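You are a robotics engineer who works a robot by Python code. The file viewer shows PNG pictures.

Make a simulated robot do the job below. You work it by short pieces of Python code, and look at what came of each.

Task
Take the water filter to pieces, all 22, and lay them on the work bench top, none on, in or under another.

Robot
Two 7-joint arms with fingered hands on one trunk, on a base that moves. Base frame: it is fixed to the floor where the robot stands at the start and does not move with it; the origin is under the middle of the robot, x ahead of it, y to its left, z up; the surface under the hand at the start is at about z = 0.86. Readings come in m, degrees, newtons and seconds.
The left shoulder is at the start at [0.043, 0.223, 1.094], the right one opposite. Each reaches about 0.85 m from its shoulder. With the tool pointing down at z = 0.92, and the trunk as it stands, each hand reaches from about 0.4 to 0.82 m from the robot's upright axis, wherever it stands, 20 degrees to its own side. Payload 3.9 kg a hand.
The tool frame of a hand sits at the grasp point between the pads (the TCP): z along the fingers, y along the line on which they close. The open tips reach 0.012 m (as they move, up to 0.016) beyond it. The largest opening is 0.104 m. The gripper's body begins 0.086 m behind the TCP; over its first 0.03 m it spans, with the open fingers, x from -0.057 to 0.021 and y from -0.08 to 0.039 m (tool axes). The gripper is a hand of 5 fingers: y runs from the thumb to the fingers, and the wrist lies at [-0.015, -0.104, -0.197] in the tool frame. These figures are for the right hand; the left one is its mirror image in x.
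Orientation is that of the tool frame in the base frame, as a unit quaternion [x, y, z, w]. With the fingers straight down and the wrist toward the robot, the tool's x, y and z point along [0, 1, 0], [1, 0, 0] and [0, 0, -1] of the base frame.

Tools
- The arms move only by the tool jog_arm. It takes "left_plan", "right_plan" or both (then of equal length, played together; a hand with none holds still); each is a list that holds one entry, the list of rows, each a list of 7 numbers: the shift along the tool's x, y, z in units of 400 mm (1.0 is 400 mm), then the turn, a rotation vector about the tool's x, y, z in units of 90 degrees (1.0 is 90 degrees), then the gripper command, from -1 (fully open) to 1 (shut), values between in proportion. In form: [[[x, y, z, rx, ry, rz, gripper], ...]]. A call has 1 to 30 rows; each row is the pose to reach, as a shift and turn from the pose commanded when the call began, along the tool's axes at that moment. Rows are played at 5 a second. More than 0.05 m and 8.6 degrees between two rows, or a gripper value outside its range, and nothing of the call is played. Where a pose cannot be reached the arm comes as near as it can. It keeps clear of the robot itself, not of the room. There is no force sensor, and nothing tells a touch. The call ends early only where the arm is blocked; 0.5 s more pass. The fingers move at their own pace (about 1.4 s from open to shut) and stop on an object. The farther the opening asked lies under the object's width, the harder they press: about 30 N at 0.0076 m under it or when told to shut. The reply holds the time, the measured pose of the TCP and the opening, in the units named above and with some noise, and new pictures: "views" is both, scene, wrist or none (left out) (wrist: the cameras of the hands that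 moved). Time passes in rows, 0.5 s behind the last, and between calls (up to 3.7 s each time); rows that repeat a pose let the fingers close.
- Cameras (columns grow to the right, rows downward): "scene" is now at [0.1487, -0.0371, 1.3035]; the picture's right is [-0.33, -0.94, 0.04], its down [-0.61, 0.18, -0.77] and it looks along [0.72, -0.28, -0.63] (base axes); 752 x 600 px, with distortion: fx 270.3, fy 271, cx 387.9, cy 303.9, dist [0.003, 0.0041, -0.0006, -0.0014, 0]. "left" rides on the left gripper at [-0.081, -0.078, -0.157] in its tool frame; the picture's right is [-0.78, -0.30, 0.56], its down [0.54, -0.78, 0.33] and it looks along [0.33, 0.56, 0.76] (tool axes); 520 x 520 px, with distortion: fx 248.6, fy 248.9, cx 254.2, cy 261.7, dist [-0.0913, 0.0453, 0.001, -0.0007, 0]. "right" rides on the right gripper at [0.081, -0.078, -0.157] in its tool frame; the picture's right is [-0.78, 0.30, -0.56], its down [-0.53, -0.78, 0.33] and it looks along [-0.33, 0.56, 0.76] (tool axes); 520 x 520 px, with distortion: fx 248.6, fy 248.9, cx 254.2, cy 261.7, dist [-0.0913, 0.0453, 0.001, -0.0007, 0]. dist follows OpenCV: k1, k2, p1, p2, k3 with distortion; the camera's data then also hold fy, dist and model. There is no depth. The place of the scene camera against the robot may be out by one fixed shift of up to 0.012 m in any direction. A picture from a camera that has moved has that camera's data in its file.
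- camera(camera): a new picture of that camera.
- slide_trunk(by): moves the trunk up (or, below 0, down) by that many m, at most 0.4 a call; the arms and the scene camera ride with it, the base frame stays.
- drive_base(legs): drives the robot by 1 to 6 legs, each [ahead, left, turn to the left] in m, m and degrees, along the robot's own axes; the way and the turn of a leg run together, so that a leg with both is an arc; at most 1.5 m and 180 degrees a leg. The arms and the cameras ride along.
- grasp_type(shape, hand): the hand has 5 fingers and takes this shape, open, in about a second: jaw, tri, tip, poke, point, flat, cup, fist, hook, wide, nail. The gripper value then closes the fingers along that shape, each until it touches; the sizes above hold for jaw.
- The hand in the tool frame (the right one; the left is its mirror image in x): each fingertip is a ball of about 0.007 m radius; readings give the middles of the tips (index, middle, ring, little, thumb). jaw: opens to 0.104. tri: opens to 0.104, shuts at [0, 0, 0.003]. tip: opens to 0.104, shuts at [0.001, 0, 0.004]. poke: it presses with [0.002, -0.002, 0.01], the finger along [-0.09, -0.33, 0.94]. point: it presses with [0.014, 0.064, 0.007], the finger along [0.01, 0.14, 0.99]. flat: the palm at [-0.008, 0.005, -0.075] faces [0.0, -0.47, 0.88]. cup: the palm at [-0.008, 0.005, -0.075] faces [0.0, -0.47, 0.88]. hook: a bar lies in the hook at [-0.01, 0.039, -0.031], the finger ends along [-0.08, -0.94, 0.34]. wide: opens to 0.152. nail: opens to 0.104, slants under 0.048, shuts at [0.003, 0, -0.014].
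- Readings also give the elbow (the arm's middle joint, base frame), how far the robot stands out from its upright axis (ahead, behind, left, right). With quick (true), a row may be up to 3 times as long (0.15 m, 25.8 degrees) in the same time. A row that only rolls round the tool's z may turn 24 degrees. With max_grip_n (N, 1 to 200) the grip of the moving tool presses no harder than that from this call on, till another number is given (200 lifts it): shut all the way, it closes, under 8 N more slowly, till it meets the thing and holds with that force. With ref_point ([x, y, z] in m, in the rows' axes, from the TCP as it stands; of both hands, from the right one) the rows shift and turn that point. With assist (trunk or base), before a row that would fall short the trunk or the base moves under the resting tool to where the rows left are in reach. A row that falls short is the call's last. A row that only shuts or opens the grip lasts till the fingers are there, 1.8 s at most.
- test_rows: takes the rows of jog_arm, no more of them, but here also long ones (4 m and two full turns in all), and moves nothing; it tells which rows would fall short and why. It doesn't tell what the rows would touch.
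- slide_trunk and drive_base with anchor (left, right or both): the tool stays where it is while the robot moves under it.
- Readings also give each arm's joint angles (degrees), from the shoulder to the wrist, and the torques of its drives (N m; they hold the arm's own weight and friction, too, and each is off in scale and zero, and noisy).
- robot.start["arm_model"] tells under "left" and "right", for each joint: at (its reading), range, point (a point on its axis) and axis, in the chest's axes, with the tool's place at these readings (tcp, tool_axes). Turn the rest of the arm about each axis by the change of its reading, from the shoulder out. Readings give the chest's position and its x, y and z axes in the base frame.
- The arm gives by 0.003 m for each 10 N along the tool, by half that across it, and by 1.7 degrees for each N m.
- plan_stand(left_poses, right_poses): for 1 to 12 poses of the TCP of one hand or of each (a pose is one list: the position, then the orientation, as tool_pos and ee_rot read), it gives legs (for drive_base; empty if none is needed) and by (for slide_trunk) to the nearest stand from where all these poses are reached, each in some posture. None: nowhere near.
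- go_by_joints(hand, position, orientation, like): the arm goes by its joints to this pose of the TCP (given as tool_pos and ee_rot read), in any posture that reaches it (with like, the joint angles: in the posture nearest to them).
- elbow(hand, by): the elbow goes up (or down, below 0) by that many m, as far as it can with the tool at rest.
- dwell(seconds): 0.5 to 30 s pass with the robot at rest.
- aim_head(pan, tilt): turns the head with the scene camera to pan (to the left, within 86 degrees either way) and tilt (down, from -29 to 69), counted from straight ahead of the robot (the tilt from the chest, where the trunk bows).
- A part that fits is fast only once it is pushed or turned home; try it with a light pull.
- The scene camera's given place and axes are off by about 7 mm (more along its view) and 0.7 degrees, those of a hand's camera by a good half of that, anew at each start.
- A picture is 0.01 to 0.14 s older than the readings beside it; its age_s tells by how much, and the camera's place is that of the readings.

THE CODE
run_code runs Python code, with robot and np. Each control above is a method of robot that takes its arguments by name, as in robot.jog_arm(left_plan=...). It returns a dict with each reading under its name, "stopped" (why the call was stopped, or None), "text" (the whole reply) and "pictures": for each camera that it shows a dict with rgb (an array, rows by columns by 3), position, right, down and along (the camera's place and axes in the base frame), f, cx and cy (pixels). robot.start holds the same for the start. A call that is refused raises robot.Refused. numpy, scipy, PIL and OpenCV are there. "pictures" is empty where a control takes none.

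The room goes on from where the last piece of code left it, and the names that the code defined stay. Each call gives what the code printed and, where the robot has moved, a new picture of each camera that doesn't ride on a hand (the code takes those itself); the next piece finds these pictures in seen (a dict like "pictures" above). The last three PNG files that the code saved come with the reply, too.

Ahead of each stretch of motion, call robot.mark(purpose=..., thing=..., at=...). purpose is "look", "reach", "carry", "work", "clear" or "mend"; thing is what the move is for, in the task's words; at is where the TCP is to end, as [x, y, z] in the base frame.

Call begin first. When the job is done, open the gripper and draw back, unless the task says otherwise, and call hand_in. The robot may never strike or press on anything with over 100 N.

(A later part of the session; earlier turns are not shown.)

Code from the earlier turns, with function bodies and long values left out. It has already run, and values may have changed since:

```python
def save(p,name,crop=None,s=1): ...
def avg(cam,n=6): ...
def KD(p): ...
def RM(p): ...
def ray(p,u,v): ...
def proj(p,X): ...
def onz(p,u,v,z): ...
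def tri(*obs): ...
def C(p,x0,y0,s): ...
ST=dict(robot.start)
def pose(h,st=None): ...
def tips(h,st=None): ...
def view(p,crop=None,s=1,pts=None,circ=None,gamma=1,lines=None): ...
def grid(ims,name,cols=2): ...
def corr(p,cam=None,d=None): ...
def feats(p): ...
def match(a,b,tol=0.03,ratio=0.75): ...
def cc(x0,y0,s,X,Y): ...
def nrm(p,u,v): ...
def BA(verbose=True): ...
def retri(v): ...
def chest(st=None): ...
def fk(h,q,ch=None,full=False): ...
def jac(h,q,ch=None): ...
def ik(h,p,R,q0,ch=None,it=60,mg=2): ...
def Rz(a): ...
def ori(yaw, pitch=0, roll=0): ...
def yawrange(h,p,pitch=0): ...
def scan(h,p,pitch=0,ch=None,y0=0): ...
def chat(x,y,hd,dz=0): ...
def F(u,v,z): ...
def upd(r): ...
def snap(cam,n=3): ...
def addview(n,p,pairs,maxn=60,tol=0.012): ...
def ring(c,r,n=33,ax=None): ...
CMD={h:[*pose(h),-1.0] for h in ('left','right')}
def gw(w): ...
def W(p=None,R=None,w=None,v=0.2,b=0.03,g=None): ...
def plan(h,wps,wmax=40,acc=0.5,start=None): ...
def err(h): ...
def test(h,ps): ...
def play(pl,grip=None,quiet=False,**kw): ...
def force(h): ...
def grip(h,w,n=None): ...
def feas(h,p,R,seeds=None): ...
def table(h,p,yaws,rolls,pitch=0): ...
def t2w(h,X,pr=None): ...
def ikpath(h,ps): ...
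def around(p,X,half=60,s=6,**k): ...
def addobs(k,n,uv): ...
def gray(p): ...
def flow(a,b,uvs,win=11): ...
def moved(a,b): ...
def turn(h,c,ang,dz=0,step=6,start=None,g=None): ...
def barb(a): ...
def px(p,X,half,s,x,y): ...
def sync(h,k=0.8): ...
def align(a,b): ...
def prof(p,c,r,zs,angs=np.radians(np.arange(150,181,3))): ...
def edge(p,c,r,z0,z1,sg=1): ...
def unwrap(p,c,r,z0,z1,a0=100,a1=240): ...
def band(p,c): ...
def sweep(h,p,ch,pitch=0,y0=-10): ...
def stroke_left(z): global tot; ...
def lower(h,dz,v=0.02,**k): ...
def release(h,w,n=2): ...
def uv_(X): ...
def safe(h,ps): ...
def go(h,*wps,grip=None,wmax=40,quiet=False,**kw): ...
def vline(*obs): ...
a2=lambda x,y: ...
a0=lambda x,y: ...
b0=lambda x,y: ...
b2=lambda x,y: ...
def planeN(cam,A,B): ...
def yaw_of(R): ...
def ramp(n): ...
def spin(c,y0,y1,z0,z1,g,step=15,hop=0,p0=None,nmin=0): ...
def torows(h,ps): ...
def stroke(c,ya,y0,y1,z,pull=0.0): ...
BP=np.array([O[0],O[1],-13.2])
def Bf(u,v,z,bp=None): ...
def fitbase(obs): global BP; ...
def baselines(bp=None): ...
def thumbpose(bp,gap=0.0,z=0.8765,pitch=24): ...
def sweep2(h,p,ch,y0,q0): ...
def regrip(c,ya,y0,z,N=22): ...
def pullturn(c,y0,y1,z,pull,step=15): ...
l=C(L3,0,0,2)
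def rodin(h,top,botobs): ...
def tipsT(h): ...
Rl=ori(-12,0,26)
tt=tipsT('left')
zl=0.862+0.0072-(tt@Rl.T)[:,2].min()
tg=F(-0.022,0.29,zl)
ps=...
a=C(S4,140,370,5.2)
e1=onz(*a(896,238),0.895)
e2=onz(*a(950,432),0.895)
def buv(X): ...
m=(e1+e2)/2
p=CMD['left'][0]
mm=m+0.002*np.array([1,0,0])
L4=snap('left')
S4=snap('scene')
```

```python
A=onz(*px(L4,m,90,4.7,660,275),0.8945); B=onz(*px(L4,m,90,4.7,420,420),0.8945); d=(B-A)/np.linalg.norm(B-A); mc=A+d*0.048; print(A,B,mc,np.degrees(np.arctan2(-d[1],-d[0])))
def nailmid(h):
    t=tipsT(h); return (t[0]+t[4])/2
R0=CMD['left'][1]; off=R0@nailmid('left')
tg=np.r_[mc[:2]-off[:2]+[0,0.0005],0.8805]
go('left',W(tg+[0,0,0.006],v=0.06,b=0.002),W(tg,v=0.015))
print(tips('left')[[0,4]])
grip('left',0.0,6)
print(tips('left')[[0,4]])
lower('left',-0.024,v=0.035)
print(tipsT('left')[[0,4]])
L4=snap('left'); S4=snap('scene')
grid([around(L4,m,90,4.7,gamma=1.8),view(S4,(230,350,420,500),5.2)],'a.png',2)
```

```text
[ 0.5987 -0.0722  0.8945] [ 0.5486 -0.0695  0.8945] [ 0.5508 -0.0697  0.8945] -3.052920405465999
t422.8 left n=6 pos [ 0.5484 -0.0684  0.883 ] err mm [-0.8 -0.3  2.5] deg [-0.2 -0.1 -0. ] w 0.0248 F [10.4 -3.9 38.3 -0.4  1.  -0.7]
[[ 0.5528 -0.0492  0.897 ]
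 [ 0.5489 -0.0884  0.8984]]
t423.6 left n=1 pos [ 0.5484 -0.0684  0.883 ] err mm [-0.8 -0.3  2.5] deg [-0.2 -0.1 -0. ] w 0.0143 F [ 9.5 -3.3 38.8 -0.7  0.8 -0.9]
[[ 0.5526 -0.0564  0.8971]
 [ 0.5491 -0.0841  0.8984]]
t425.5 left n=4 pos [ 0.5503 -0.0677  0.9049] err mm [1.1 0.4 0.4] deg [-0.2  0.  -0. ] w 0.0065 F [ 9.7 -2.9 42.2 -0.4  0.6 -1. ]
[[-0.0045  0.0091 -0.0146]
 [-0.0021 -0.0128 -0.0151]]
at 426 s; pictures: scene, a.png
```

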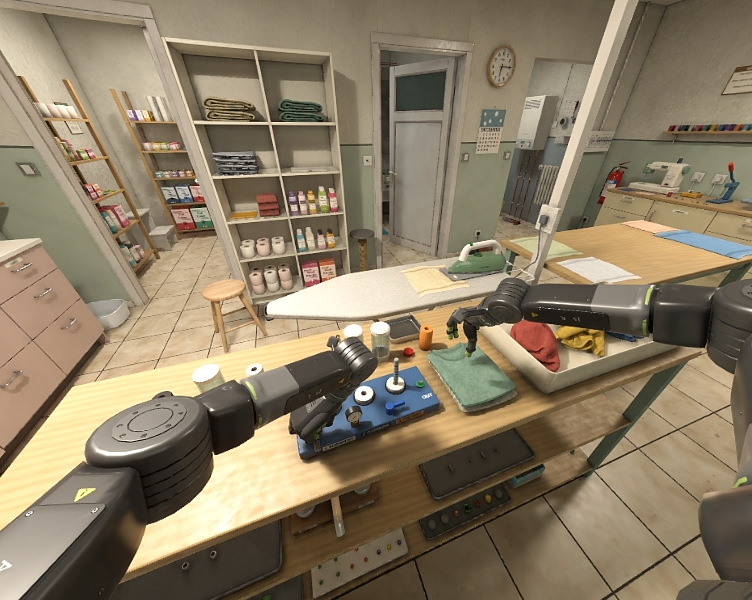

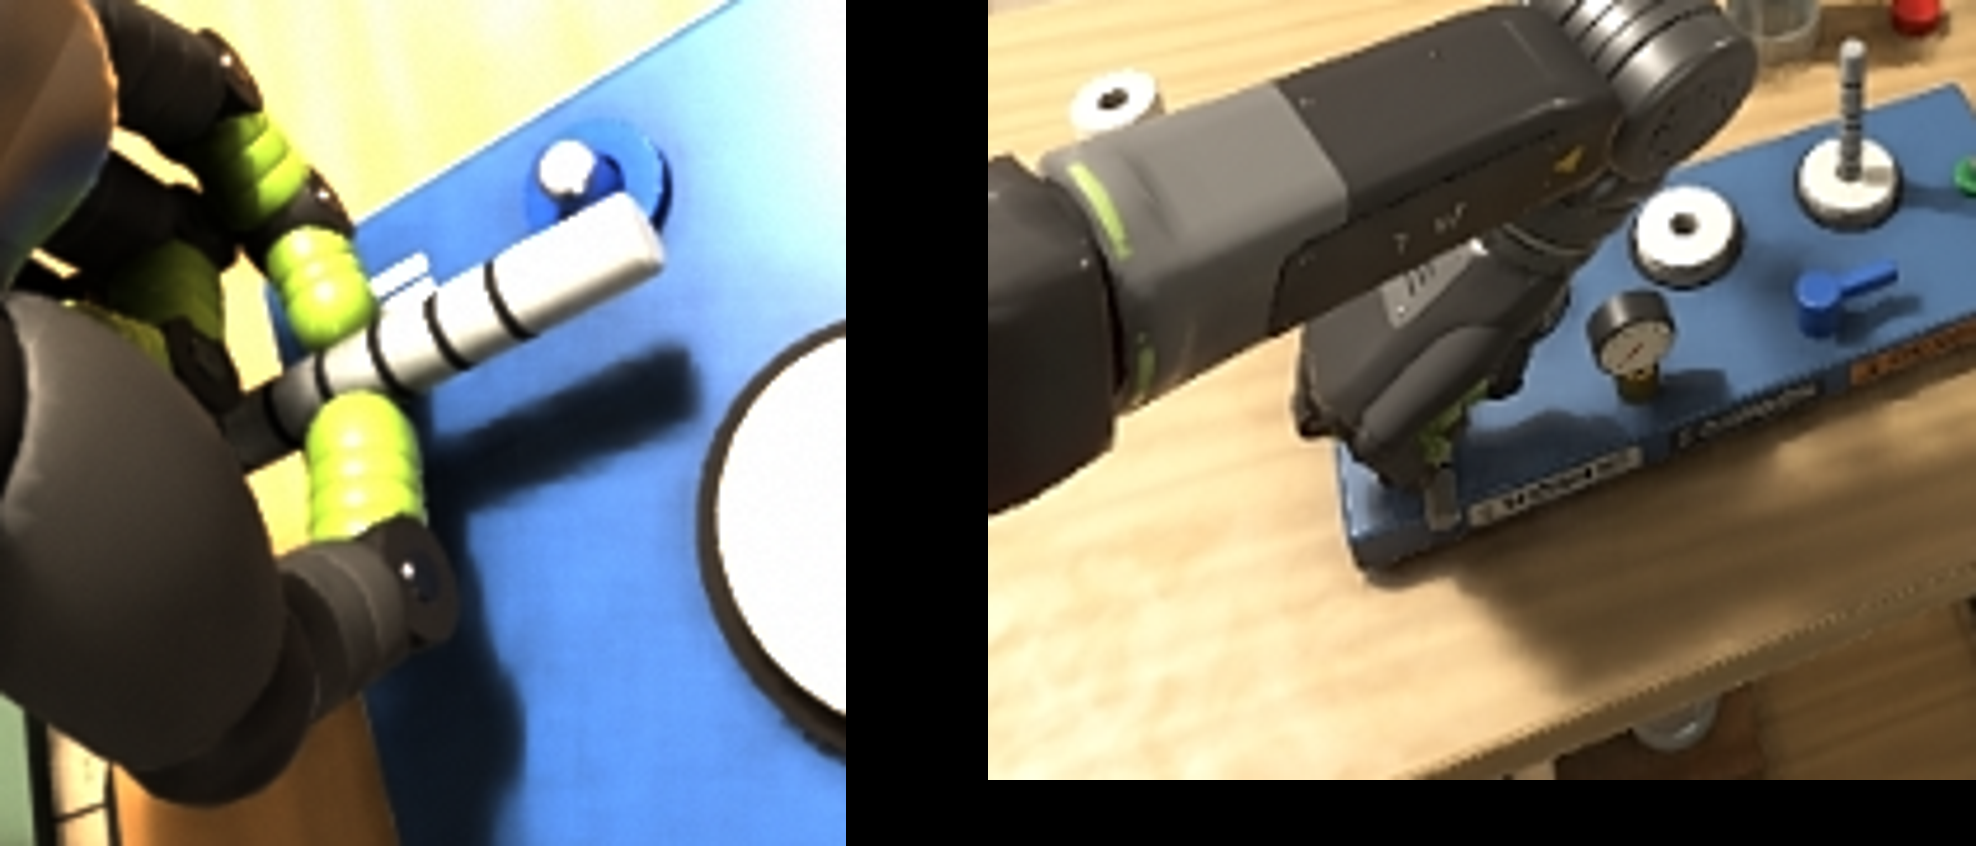

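```python
tg=F(-0.028,0.315,0.8575)
robot.mark(purpose='carry',thing='second core rod',at=[float(x) for x in tg])
p=CMD['left'][0]
go('left',W(p+[0,0.01,0.02],v=0.08,b=0.015),W(F(-0.045,0.26,0.92),ori(35),v=0.12,b=0.03),W(tg+[0,0,0.025],ori(-8),v=0.1,b=0.012),W(tg,v=0.03))
print(tips('left')[[0,4]])
L4=snap('left'); S4=snap('scene')
grid([around(L4,tg,90,4.7,gamma=2.2),view(S4,(140,370,330,520),5.2)],'a.png',2)
```

```text
t429.4 left n=17 pos [0.6183 0.1056 0.8563] err mm [-1.9  0.  -1.2] deg [-0.7 -0.1  0.5] w 0.0065 F [ 4.1  4.2 49.9  4.2  6.6 -1.9]
[[0.6267 0.1001 0.871 ]
 [0.6057 0.1038 0.8709]]
at 429 s; pictures: scene, a.png
```

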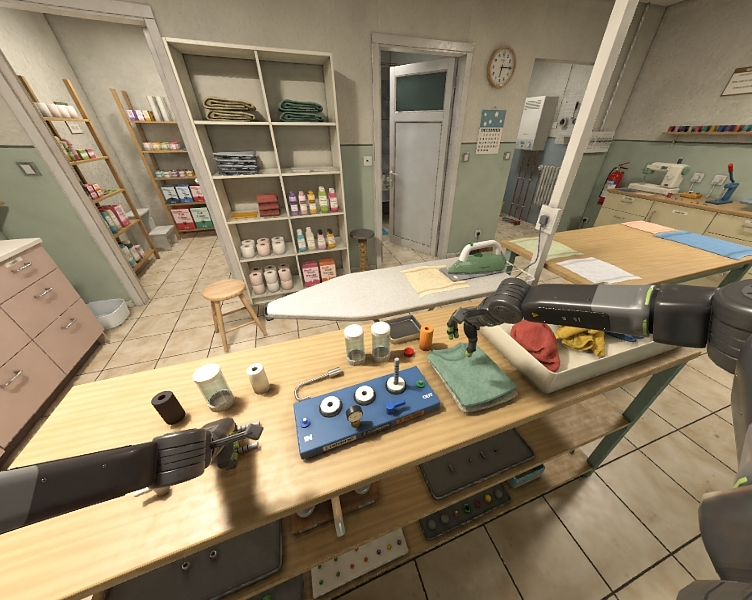

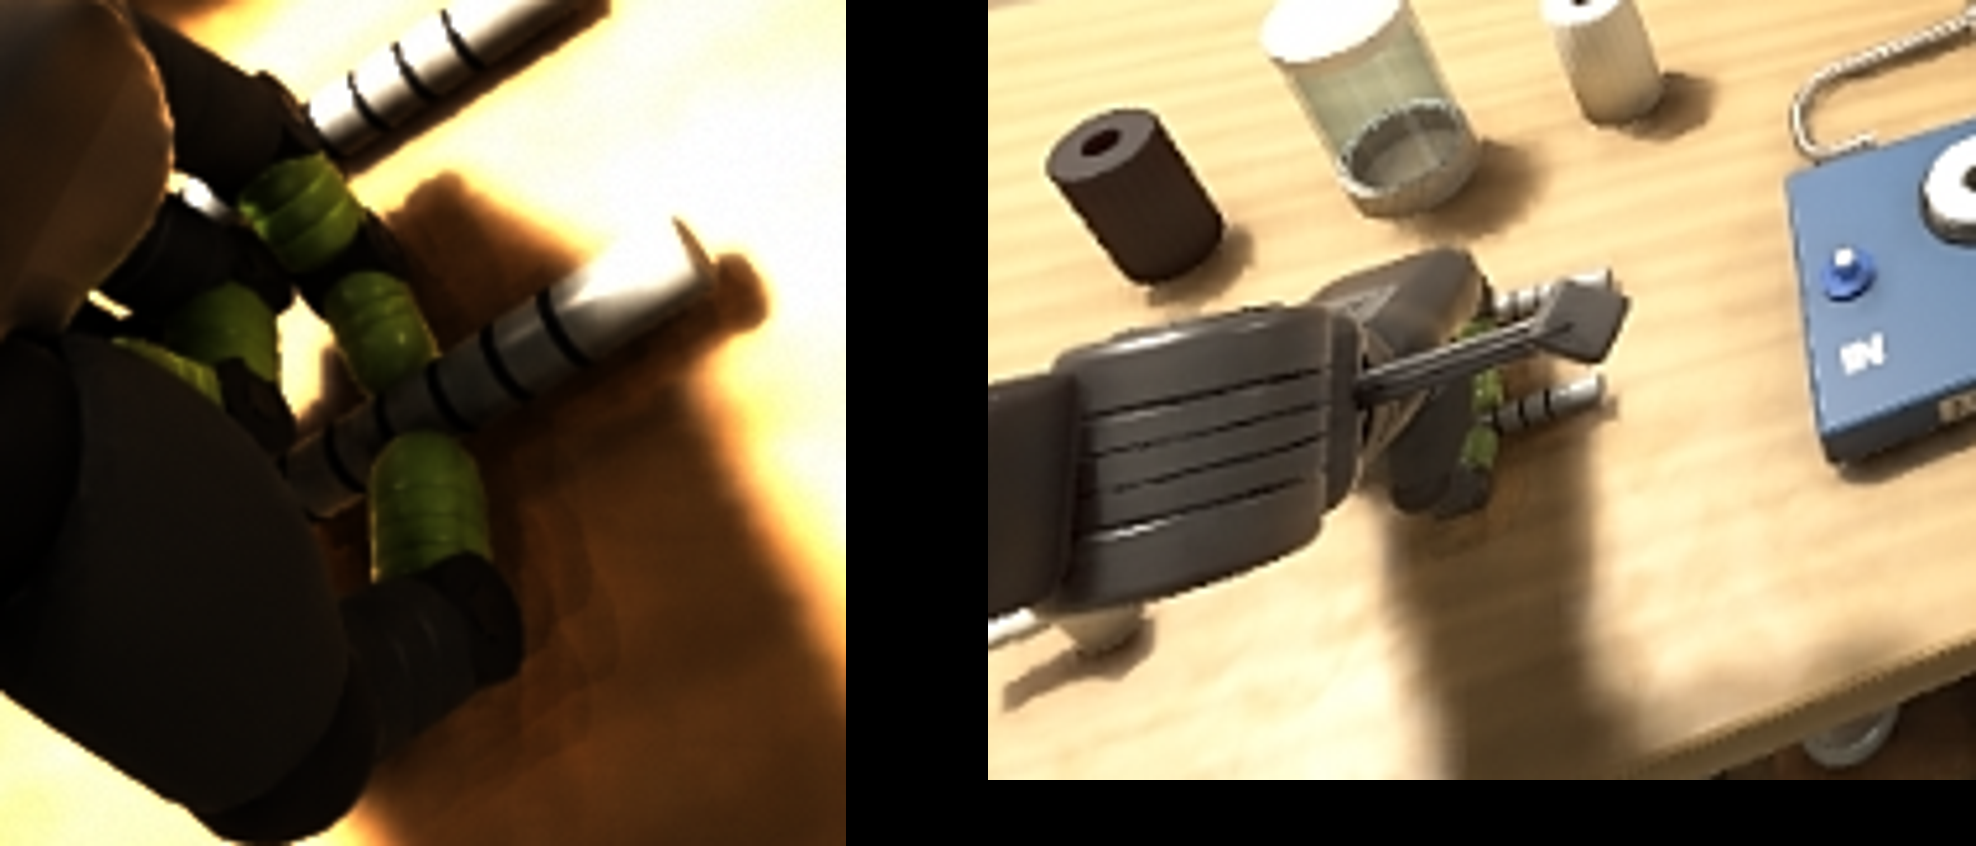

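```python
robot.mark(purpose='clear',thing='second core rod',at=[float(x) for x in CMD['left'][0]+[0,0,0.04]])
p,R,_=CMD['left']
play({'left':[(p-[0,0,0.001],R,gw(0.012)),(p-[0,0,0.001],R,gw(0.019)),(p-[0,0,0.001],R,gw(0.019))]},quiet=True)
wb=Bf(-0.019,0.154,0.889)
robot.mark(purpose='reach',thing='blue washer',at=[float(x) for x in wb-[0,0,0.006]])
go('left',W(p+[0,0,0.035],v=0.07,b=0.015),W(wb+[0,0.02,0.045],ori(-8),w=0.035,v=0.15,b=0.02),W(wb+[0,0,0.018],v=0.08))
print(tipsT('left')[[0,4]])
L4=snap('left'); S4=snap('scene')
ln=[ring(wb+[0,0,0.003],0.012),ring(wb+[0,0,0.015],0.0045)]
grid([around(L4,wb,60,7,gamma=1.8,lines=ln),view(S4,(190,370,380,520),5.2,lines=ln)],'a.png',2)
b1=Bf(0,0.0887,0.893)
around(L4,b1,70,7,gamma=1.2).save('b.png')
```

```text
t433.5 left n=10 pos [ 0.5977 -0.0565  0.9052] err mm [ 0.2  0.4 -1.8] deg [-0.4 -0.1  0.5] w 0.0349 F [-0.9  7.  48.1  3.4  2.  -1.7]
[[-0.0026  0.025  -0.0138]
 [-0.0011 -0.0253 -0.0152]]
at 434 s; pictures: scene, a.png, b.png
```

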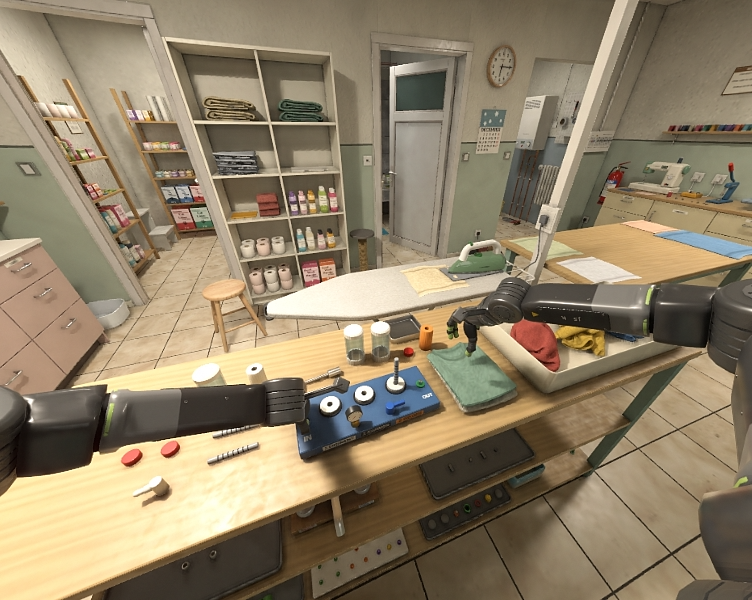

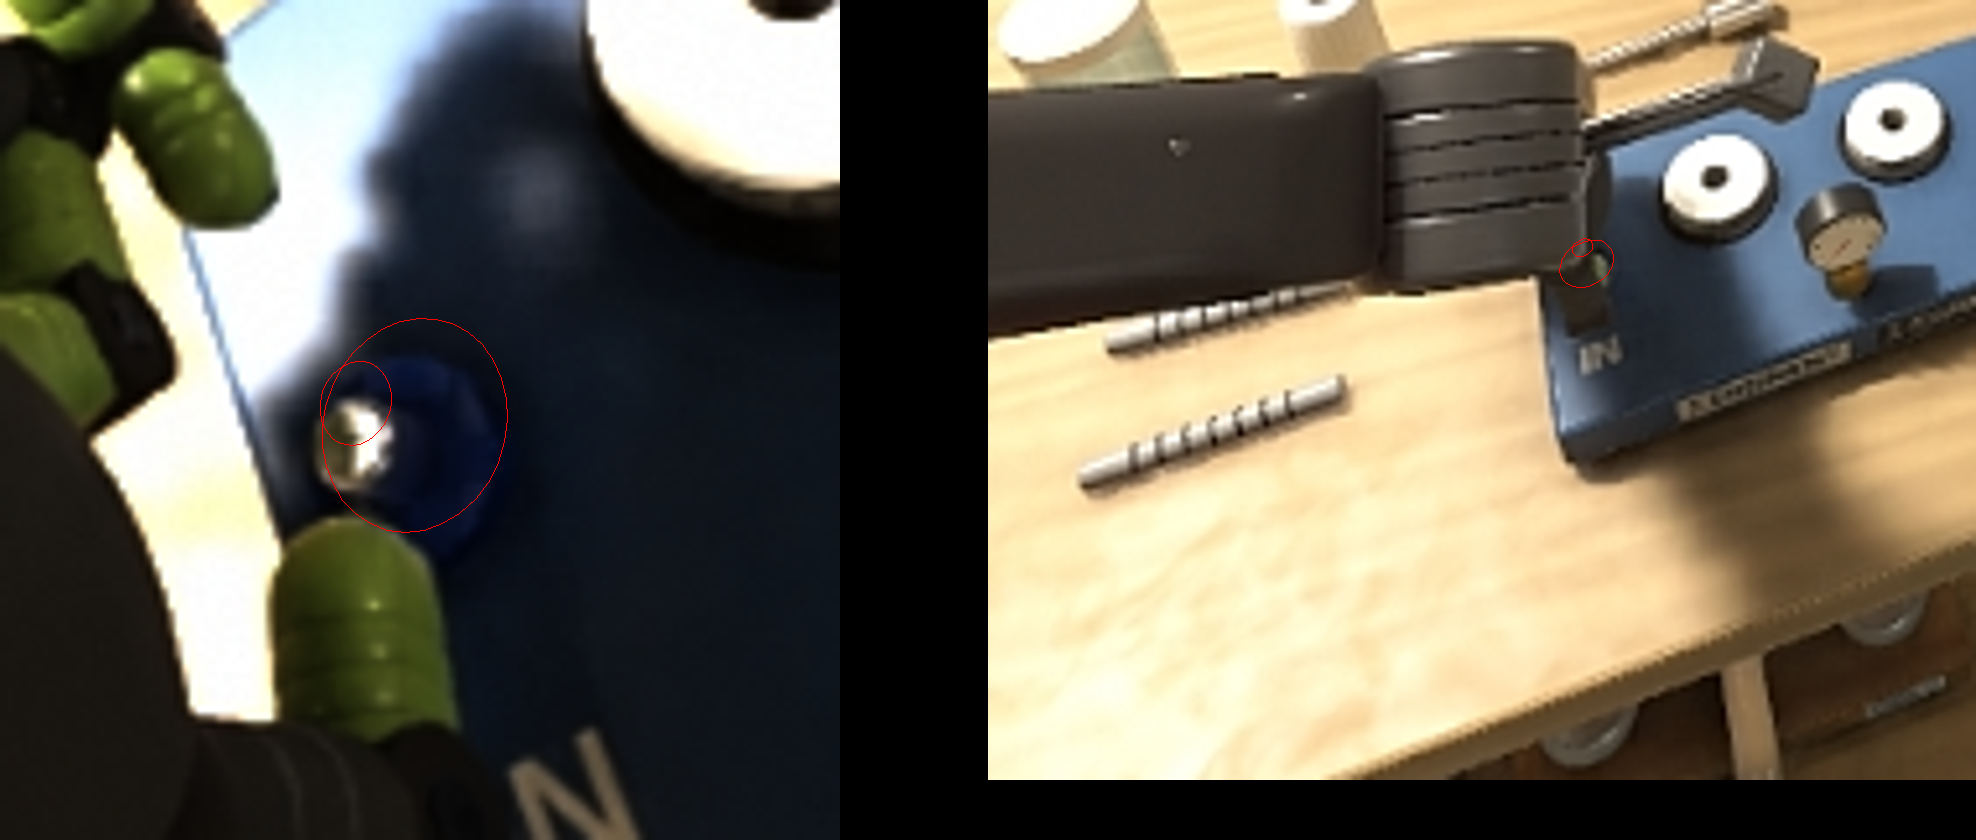

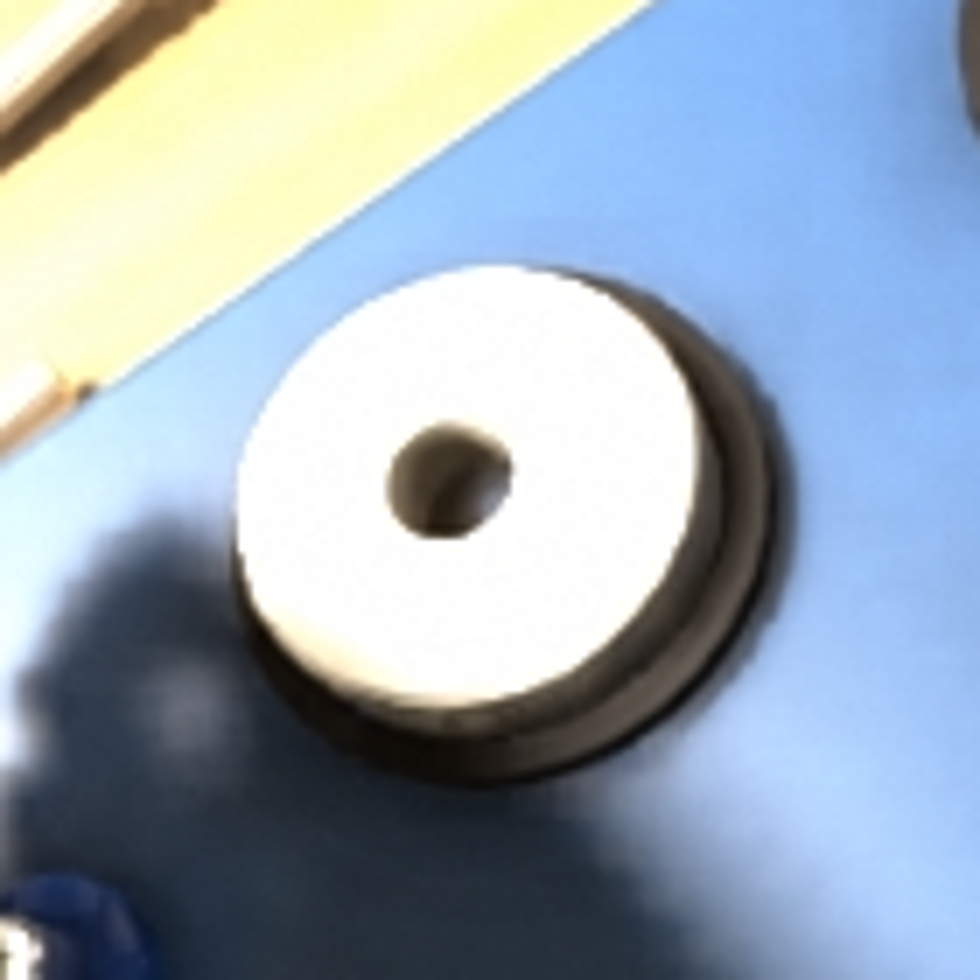

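```python
o=px(L4,wb,60,7,354,443); print(onz(*o,0.904),tri(o,l(541,614)),wb)
o1=px(L4,b1,70,7,450,481); print(onz(*o1,0.901),tri(o1,l(625,527),C(S4,190,370,5.2)(1714-988,177)),b1)
cw=onz(*o,0.904); cb=onz(*o1,0.901)
ln=[ring(np.r_[cw[:2],0.892],0.012),ring(np.r_[cw[:2],0.889],0.012),ring(np.r_[cw[:2],0.904],0.0045)]
lb=[ring(np.r_[cb[:2],0.901],0.025),ring(np.r_[cb[:2],0.893],0.029),ring(np.r_[cb[:2],0.889],0.029)]
grid([around(L4,wb,35,12,gamma=0.6,lines=ln),around(L4,b1,50,8.4,gamma=0.8,lines=lb),around(L4,wb,35,12,gamma=0.6),around(L4,b1,50,8.4,gamma=0.6)],'a.png',2)
print(tips('left')[[0,4]])
```

```text
[ 0.5938 -0.0546  0.904 ] (array([ 0.5909, -0.0569,  0.9099]), [0.0003, 0.0003]) [ 0.5975 -0.0569  0.889 ]
[ 0.6069 -0.1216  0.901 ] (array([ 0.6036, -0.1217,  0.9058]), [0.0004, 0.0004, 0.0006]) [ 0.607  -0.1242  0.893 ]
[[ 0.6221 -0.0623  0.9191]
 [ 0.5725 -0.0542  0.9204]]
at 434 s; pictures: a.png
```

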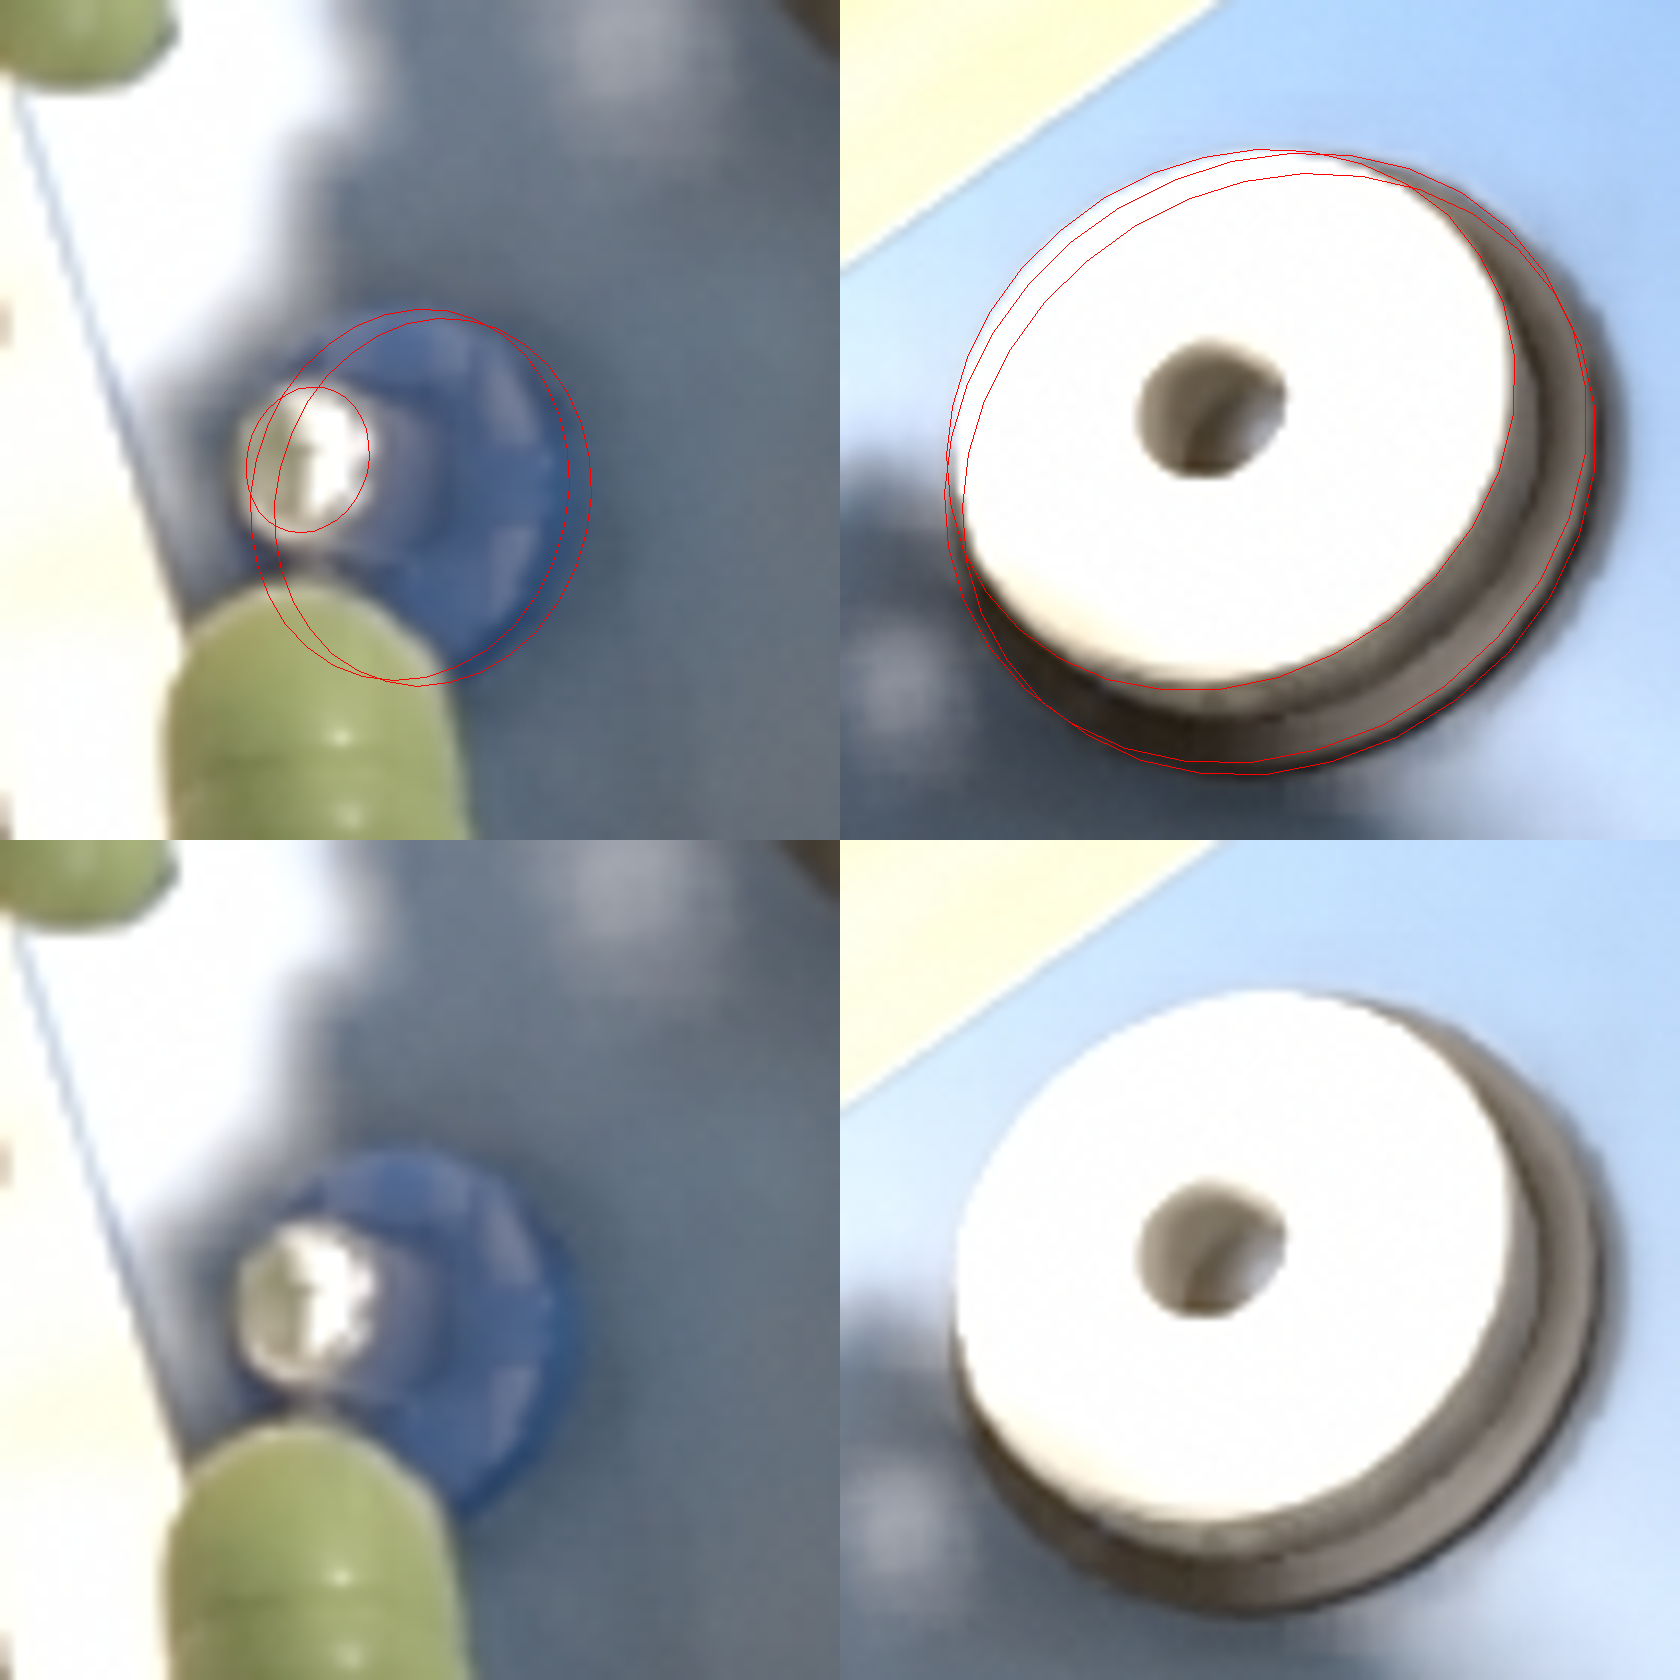

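```python
cw=np.array([0.5932,-0.0553,0]); R0=CMD['left'][1]
tg=cw-R0@np.array([-0.003,-0.001,0]); tg[2]=0.8818
go('left',W(tg+[0,0,0.008],v=0.05,b=0.003),W(tg,v=0.015))
print(tips('left')[[0,4]])
L5=snap('left')
grip('left',0.0,6)
print(tips('left')[[0,4]])
L6=snap('left')
robot.mark(purpose='work',thing='blue washer',at=[float(x) for x in tg+[0,0,0.025]])
lower('left',-0.010,v=0.02)
print(tipsT('left')[[0,4]])
L4=snap('left'); S4=snap('scene')
grid([around(L5,wb,50,6,gamma=0.7),around(L6,wb,50,6,gamma=0.7),around(L4,wb,50,6,gamma=0.7)],'a.png',3)
```

```text
t434.8 left n=5 pos [ 0.5958 -0.0535  0.8832] err mm [ 1.2 -1.   1.4] deg [-0.6 -0.   0.5] w 0.0352 F [-0.9  8.8 45.3  3.   2.7 -1.9]
[[ 0.6202 -0.0592  0.8971]
 [ 0.5718 -0.0519  0.8981]]
t435.6 left n=1 pos [ 0.5951 -0.0522  0.8829] err mm [0.5 0.3 1.1] deg [-0.6 -0.   0.5] w 0.0249 F [ 2.8  4.4 43.8  3.9  3.2 -1.6]
[[ 0.6129 -0.0579  0.8968]
 [ 0.5755 -0.0517  0.8972]]
t436.7 left n=3 pos [ 0.5939 -0.0523  0.8921] err mm [-0.7  0.2  0.3] deg [-0.5  0.2  0.3] w 0.018 F [ 1.5  6.5 48.1  3.4  2.9 -1.8]
[[-0.0027  0.0156 -0.0124]
 [-0.0031 -0.0181 -0.0149]]
at 437 s; pictures: scene, a.png
```

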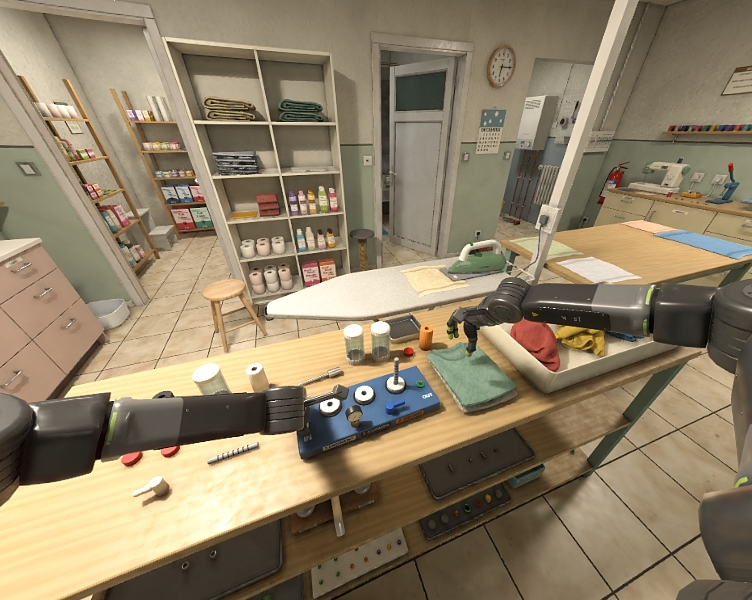

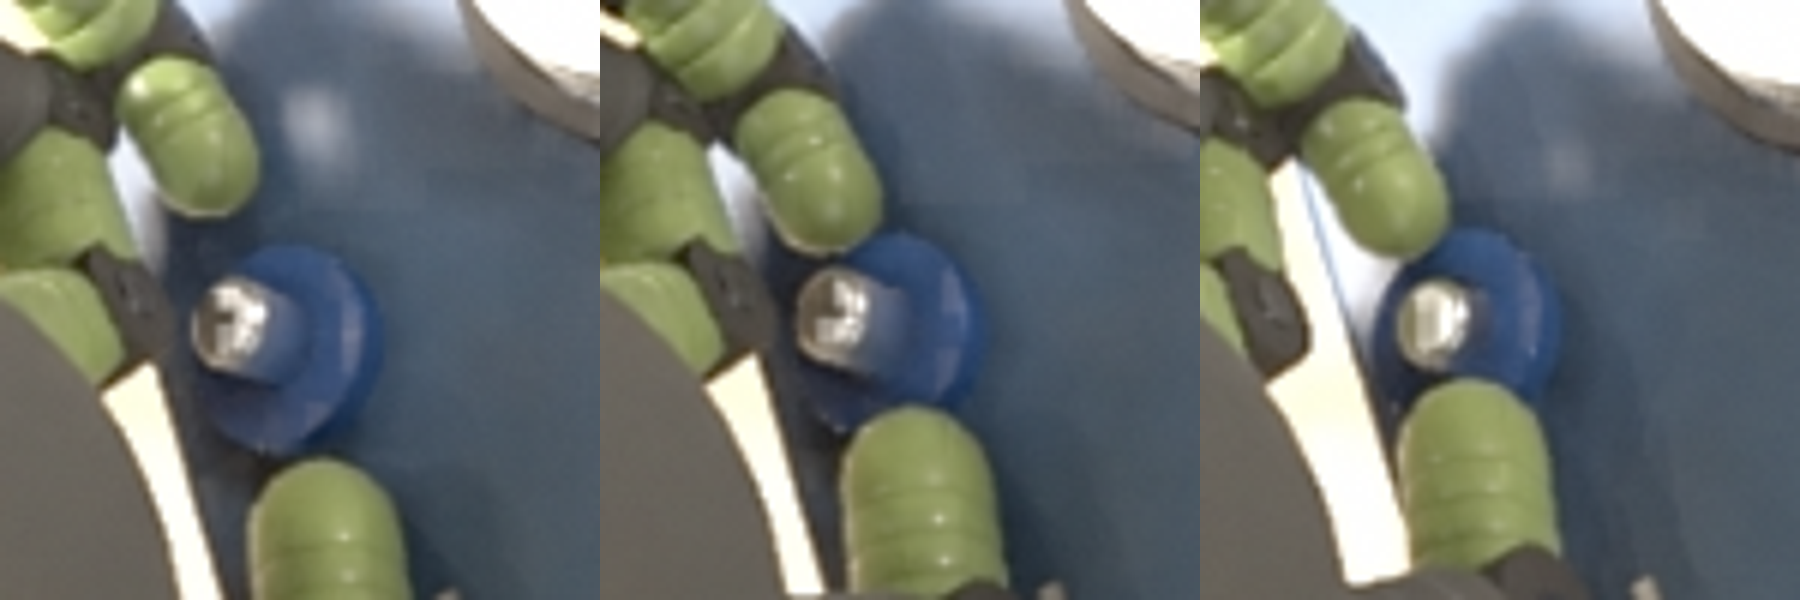

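```python
tg=F(-0.035,0.222,0.8565)
robot.mark(purpose='carry',thing='blue washer',at=[float(x) for x in tg])
p=CMD['left'][0]
go('left',W(p+[0,0,0.024],v=0.035,b=0.006),W(tg+[0,0,0.055],v=0.1,b=0.02),W(tg+[0,0,0.008],v=0.07,b=0.004),W(tg,v=0.02))
print(tips('left')[[0,4]])
L4=snap('left'); S4=snap('scene')
grid([around(L4,tg+[0,0,0.006],70,6,gamma=1.5),view(S4,(190,370,380,520),5.2)],'a.png',2)
```

```text
t439.7 left n=12 pos [0.5922 0.0159 0.8558] err mm [ 0.1 -0.7 -0.7] deg [-0.6 -0.   0.5] w 0.0175 F [ 2.9  6.9 48.7  3.8  4.3 -2.2]
[[0.608  0.011  0.8701]
 [0.5741 0.0163 0.8694]]
at 440 s; pictures: scene, a.png
```

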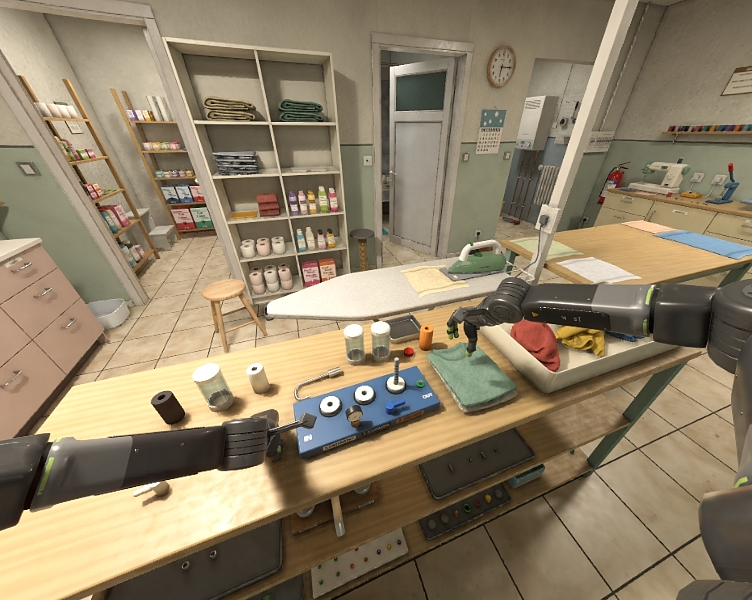

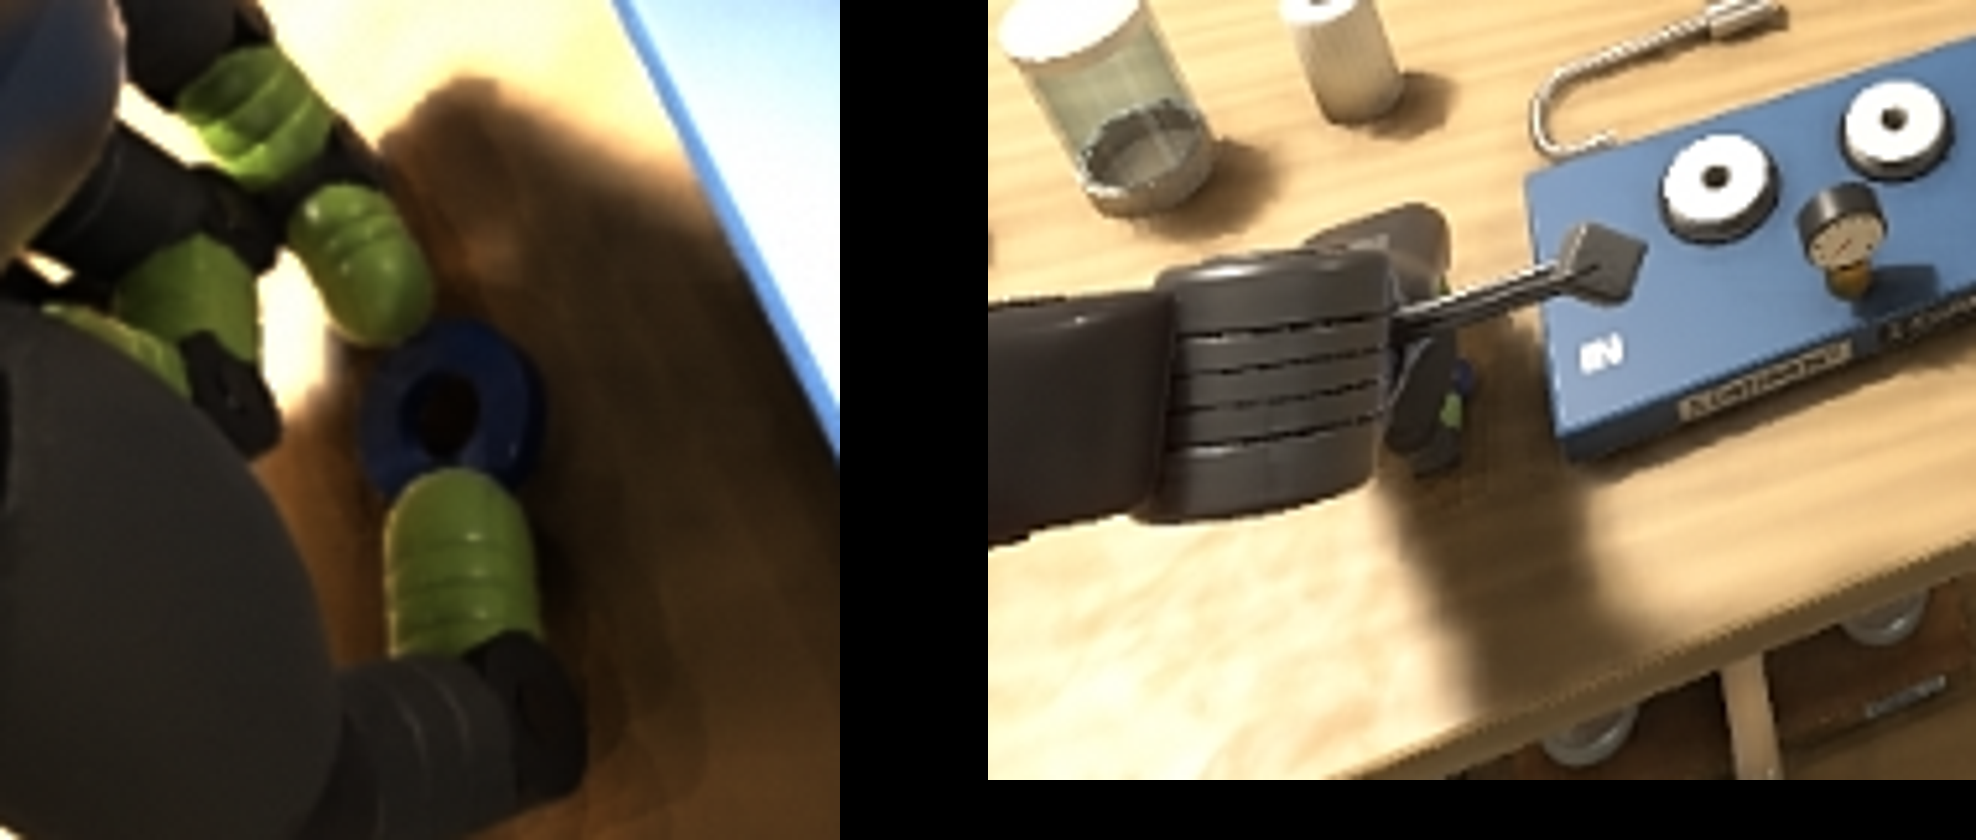

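```python
robot.mark(purpose='clear',thing='blue washer',at=[float(x) for x in CMD['left'][0]+[0,0,0.04]])
play({'left':release('left',0.033,2)},quiet=True)
b1=np.array([0.6058,-0.1222,0.889])
robot.mark(purpose='reach',thing='first O-ring',at=[float(x) for x in b1])
p=CMD['left'][0]
go('left',W(p+[0,0,0.055],v=0.08,b=0.02),W(b1+[0,0.01,0.05],ori(-20),w=0.066,v=0.15,b=0.015),W(b1+[0,0,0.028],v=0.08))
print(tipsT('left'))
L4=snap('left'); S4=snap('scene')
lb=[ring(np.r_[b1[:2],0.901],0.025),ring(np.r_[b1[:2],0.889],0.029)]
grid([around(L4,b1,80,5.2,gamma=0.9,lines=lb),view(S4,(190,370,380,520),5.2,lines=lb)],'a.png',2)
```

```text
t443.8 left n=10 pos [ 0.6071 -0.123   0.9157] err mm [ 1.3 -0.8 -1.3] deg [-0.2  0.   0.5] w 0.0658 F [-4.   8.  49.4  3.8  1.  -1.1]
[[-0.0001  0.0408  0.0001]
 [ 0.0095 -0.0025 -0.0472]
 [ 0.0249 -0.0074 -0.0558]
 [ 0.0355 -0.0082 -0.0621]
 [ 0.0008 -0.041  -0.001 ]]
at 444 s; pictures: scene, a.png
```

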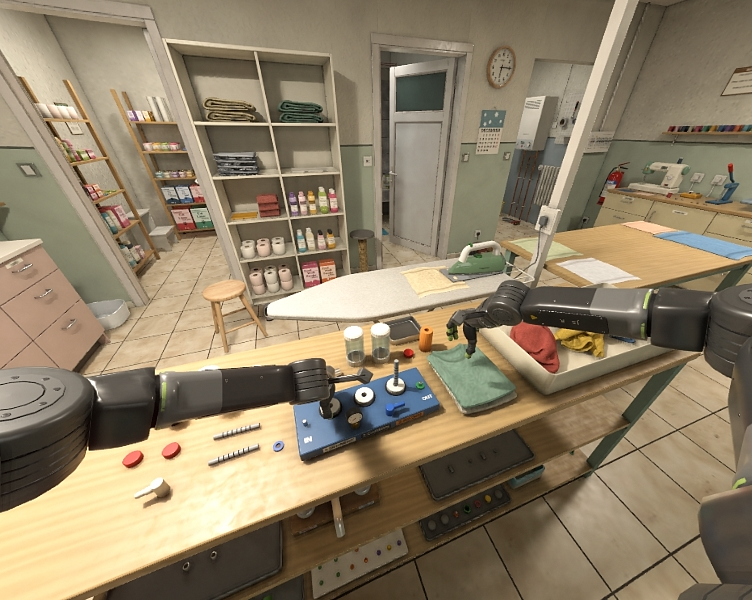

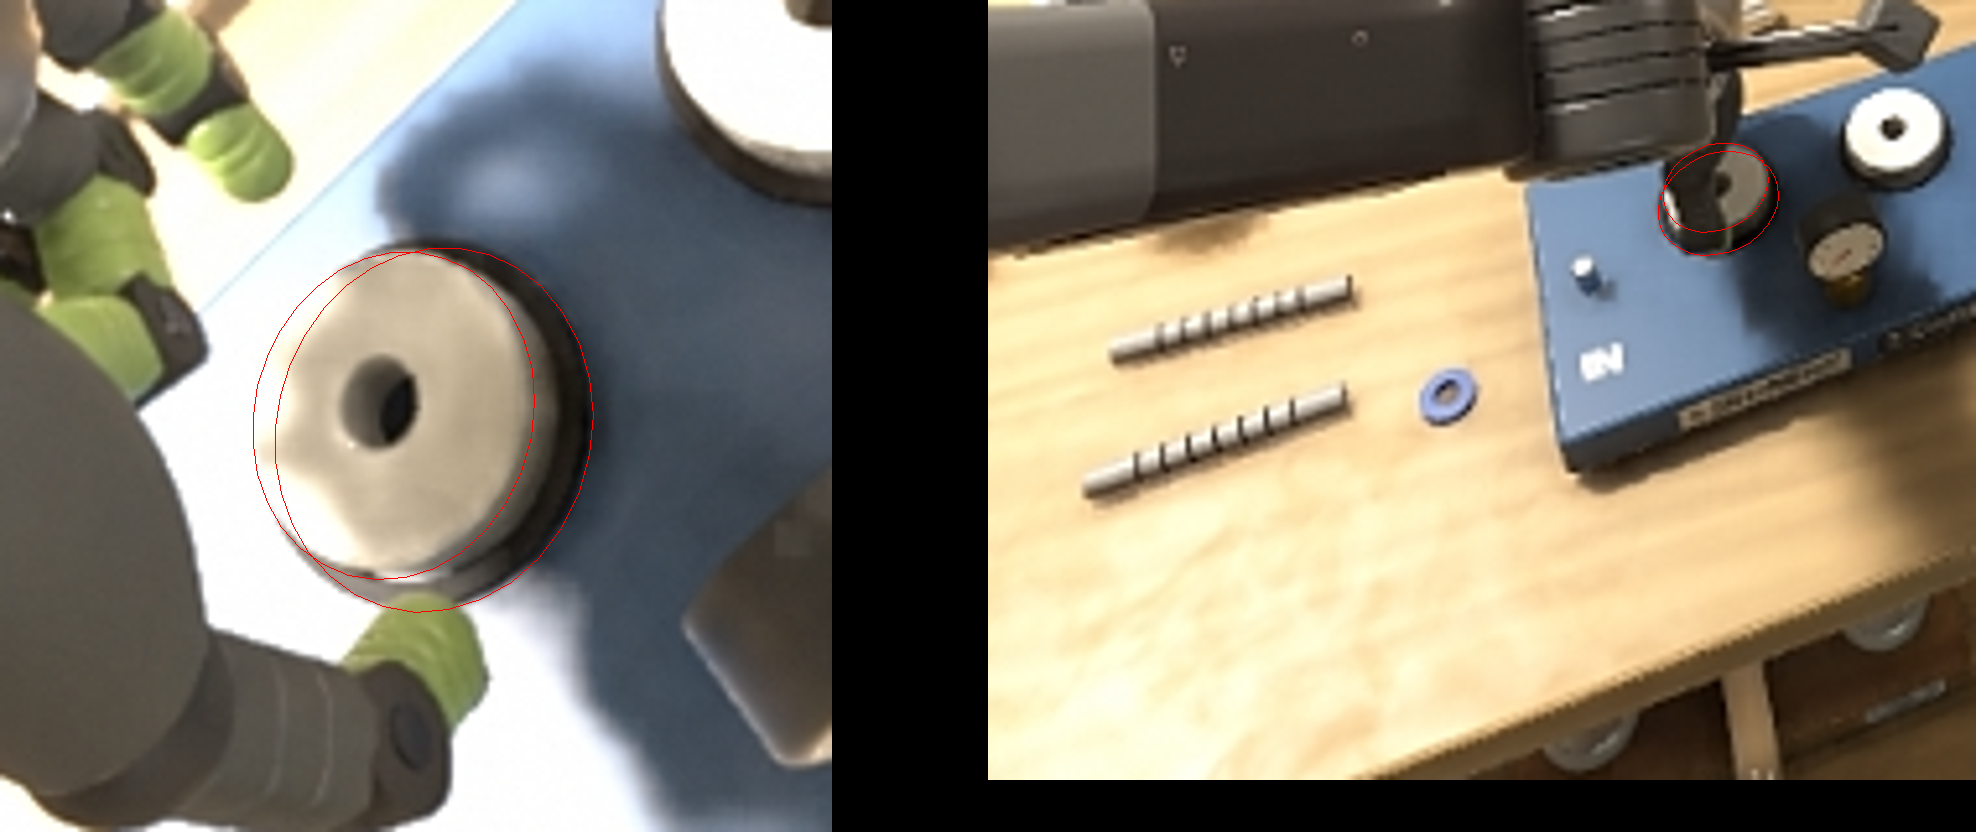

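```python
o=px(L4,b1,80,5.2,380,401); print(onz(*o,0.901),onz(*o,0.904),tri(o,o1,l(625,527)))
r=upd(robot.grasp_type(shape='tri',hand='left')); CMD['left']=[CMD['left'][0],CMD['left'][1],-1.0]
b1=np.array([0.6058,-0.1208,0.889]); R0=CMD['left'][1]
tg=b1-R0@np.array([0.001,0,0]); tg[2]=0.8985
p=CMD['left'][0]
play({'left':[(p,R0,gw(0.068))]*2+plan('left',[W(tg+[0,0,0.006],w=0.068,v=0.04,b=0.003),W(tg,v=0.015)],start=[p,R0,gw(0.068)])},grip=10)
print(tips('left')[[0,1,4]])
L5=snap('left')
lb=[ring(np.r_[b1[:2],0.901],0.025),ring(np.r_[b1[:2],0.889],0.029)]
around(L5,b1,80,6,gamma=0.8,lines=lb).save('a.png')
```

```text
[ 0.6074 -0.1225  0.901 ] [ 0.6057 -0.1234  0.904 ] (array([ 0.606 , -0.1224,  0.9035]), [0.0008, 0.0009, 0.0005])
t447.5 left n=6 pos [ 0.6053 -0.1233  0.9003] err mm [-0.2 -1.6  1.8] deg [-0.3 -0.4  0.5] w 0.0666 F [-0.1  1.9 40.9  4.7  2.2 -0.9]
[[ 0.6426 -0.1451  0.8965]
 [ 0.6454 -0.1287  0.8973]
 [ 0.5651 -0.1099  0.897 ]]
at 448 s; pictures: scene, a.png
```

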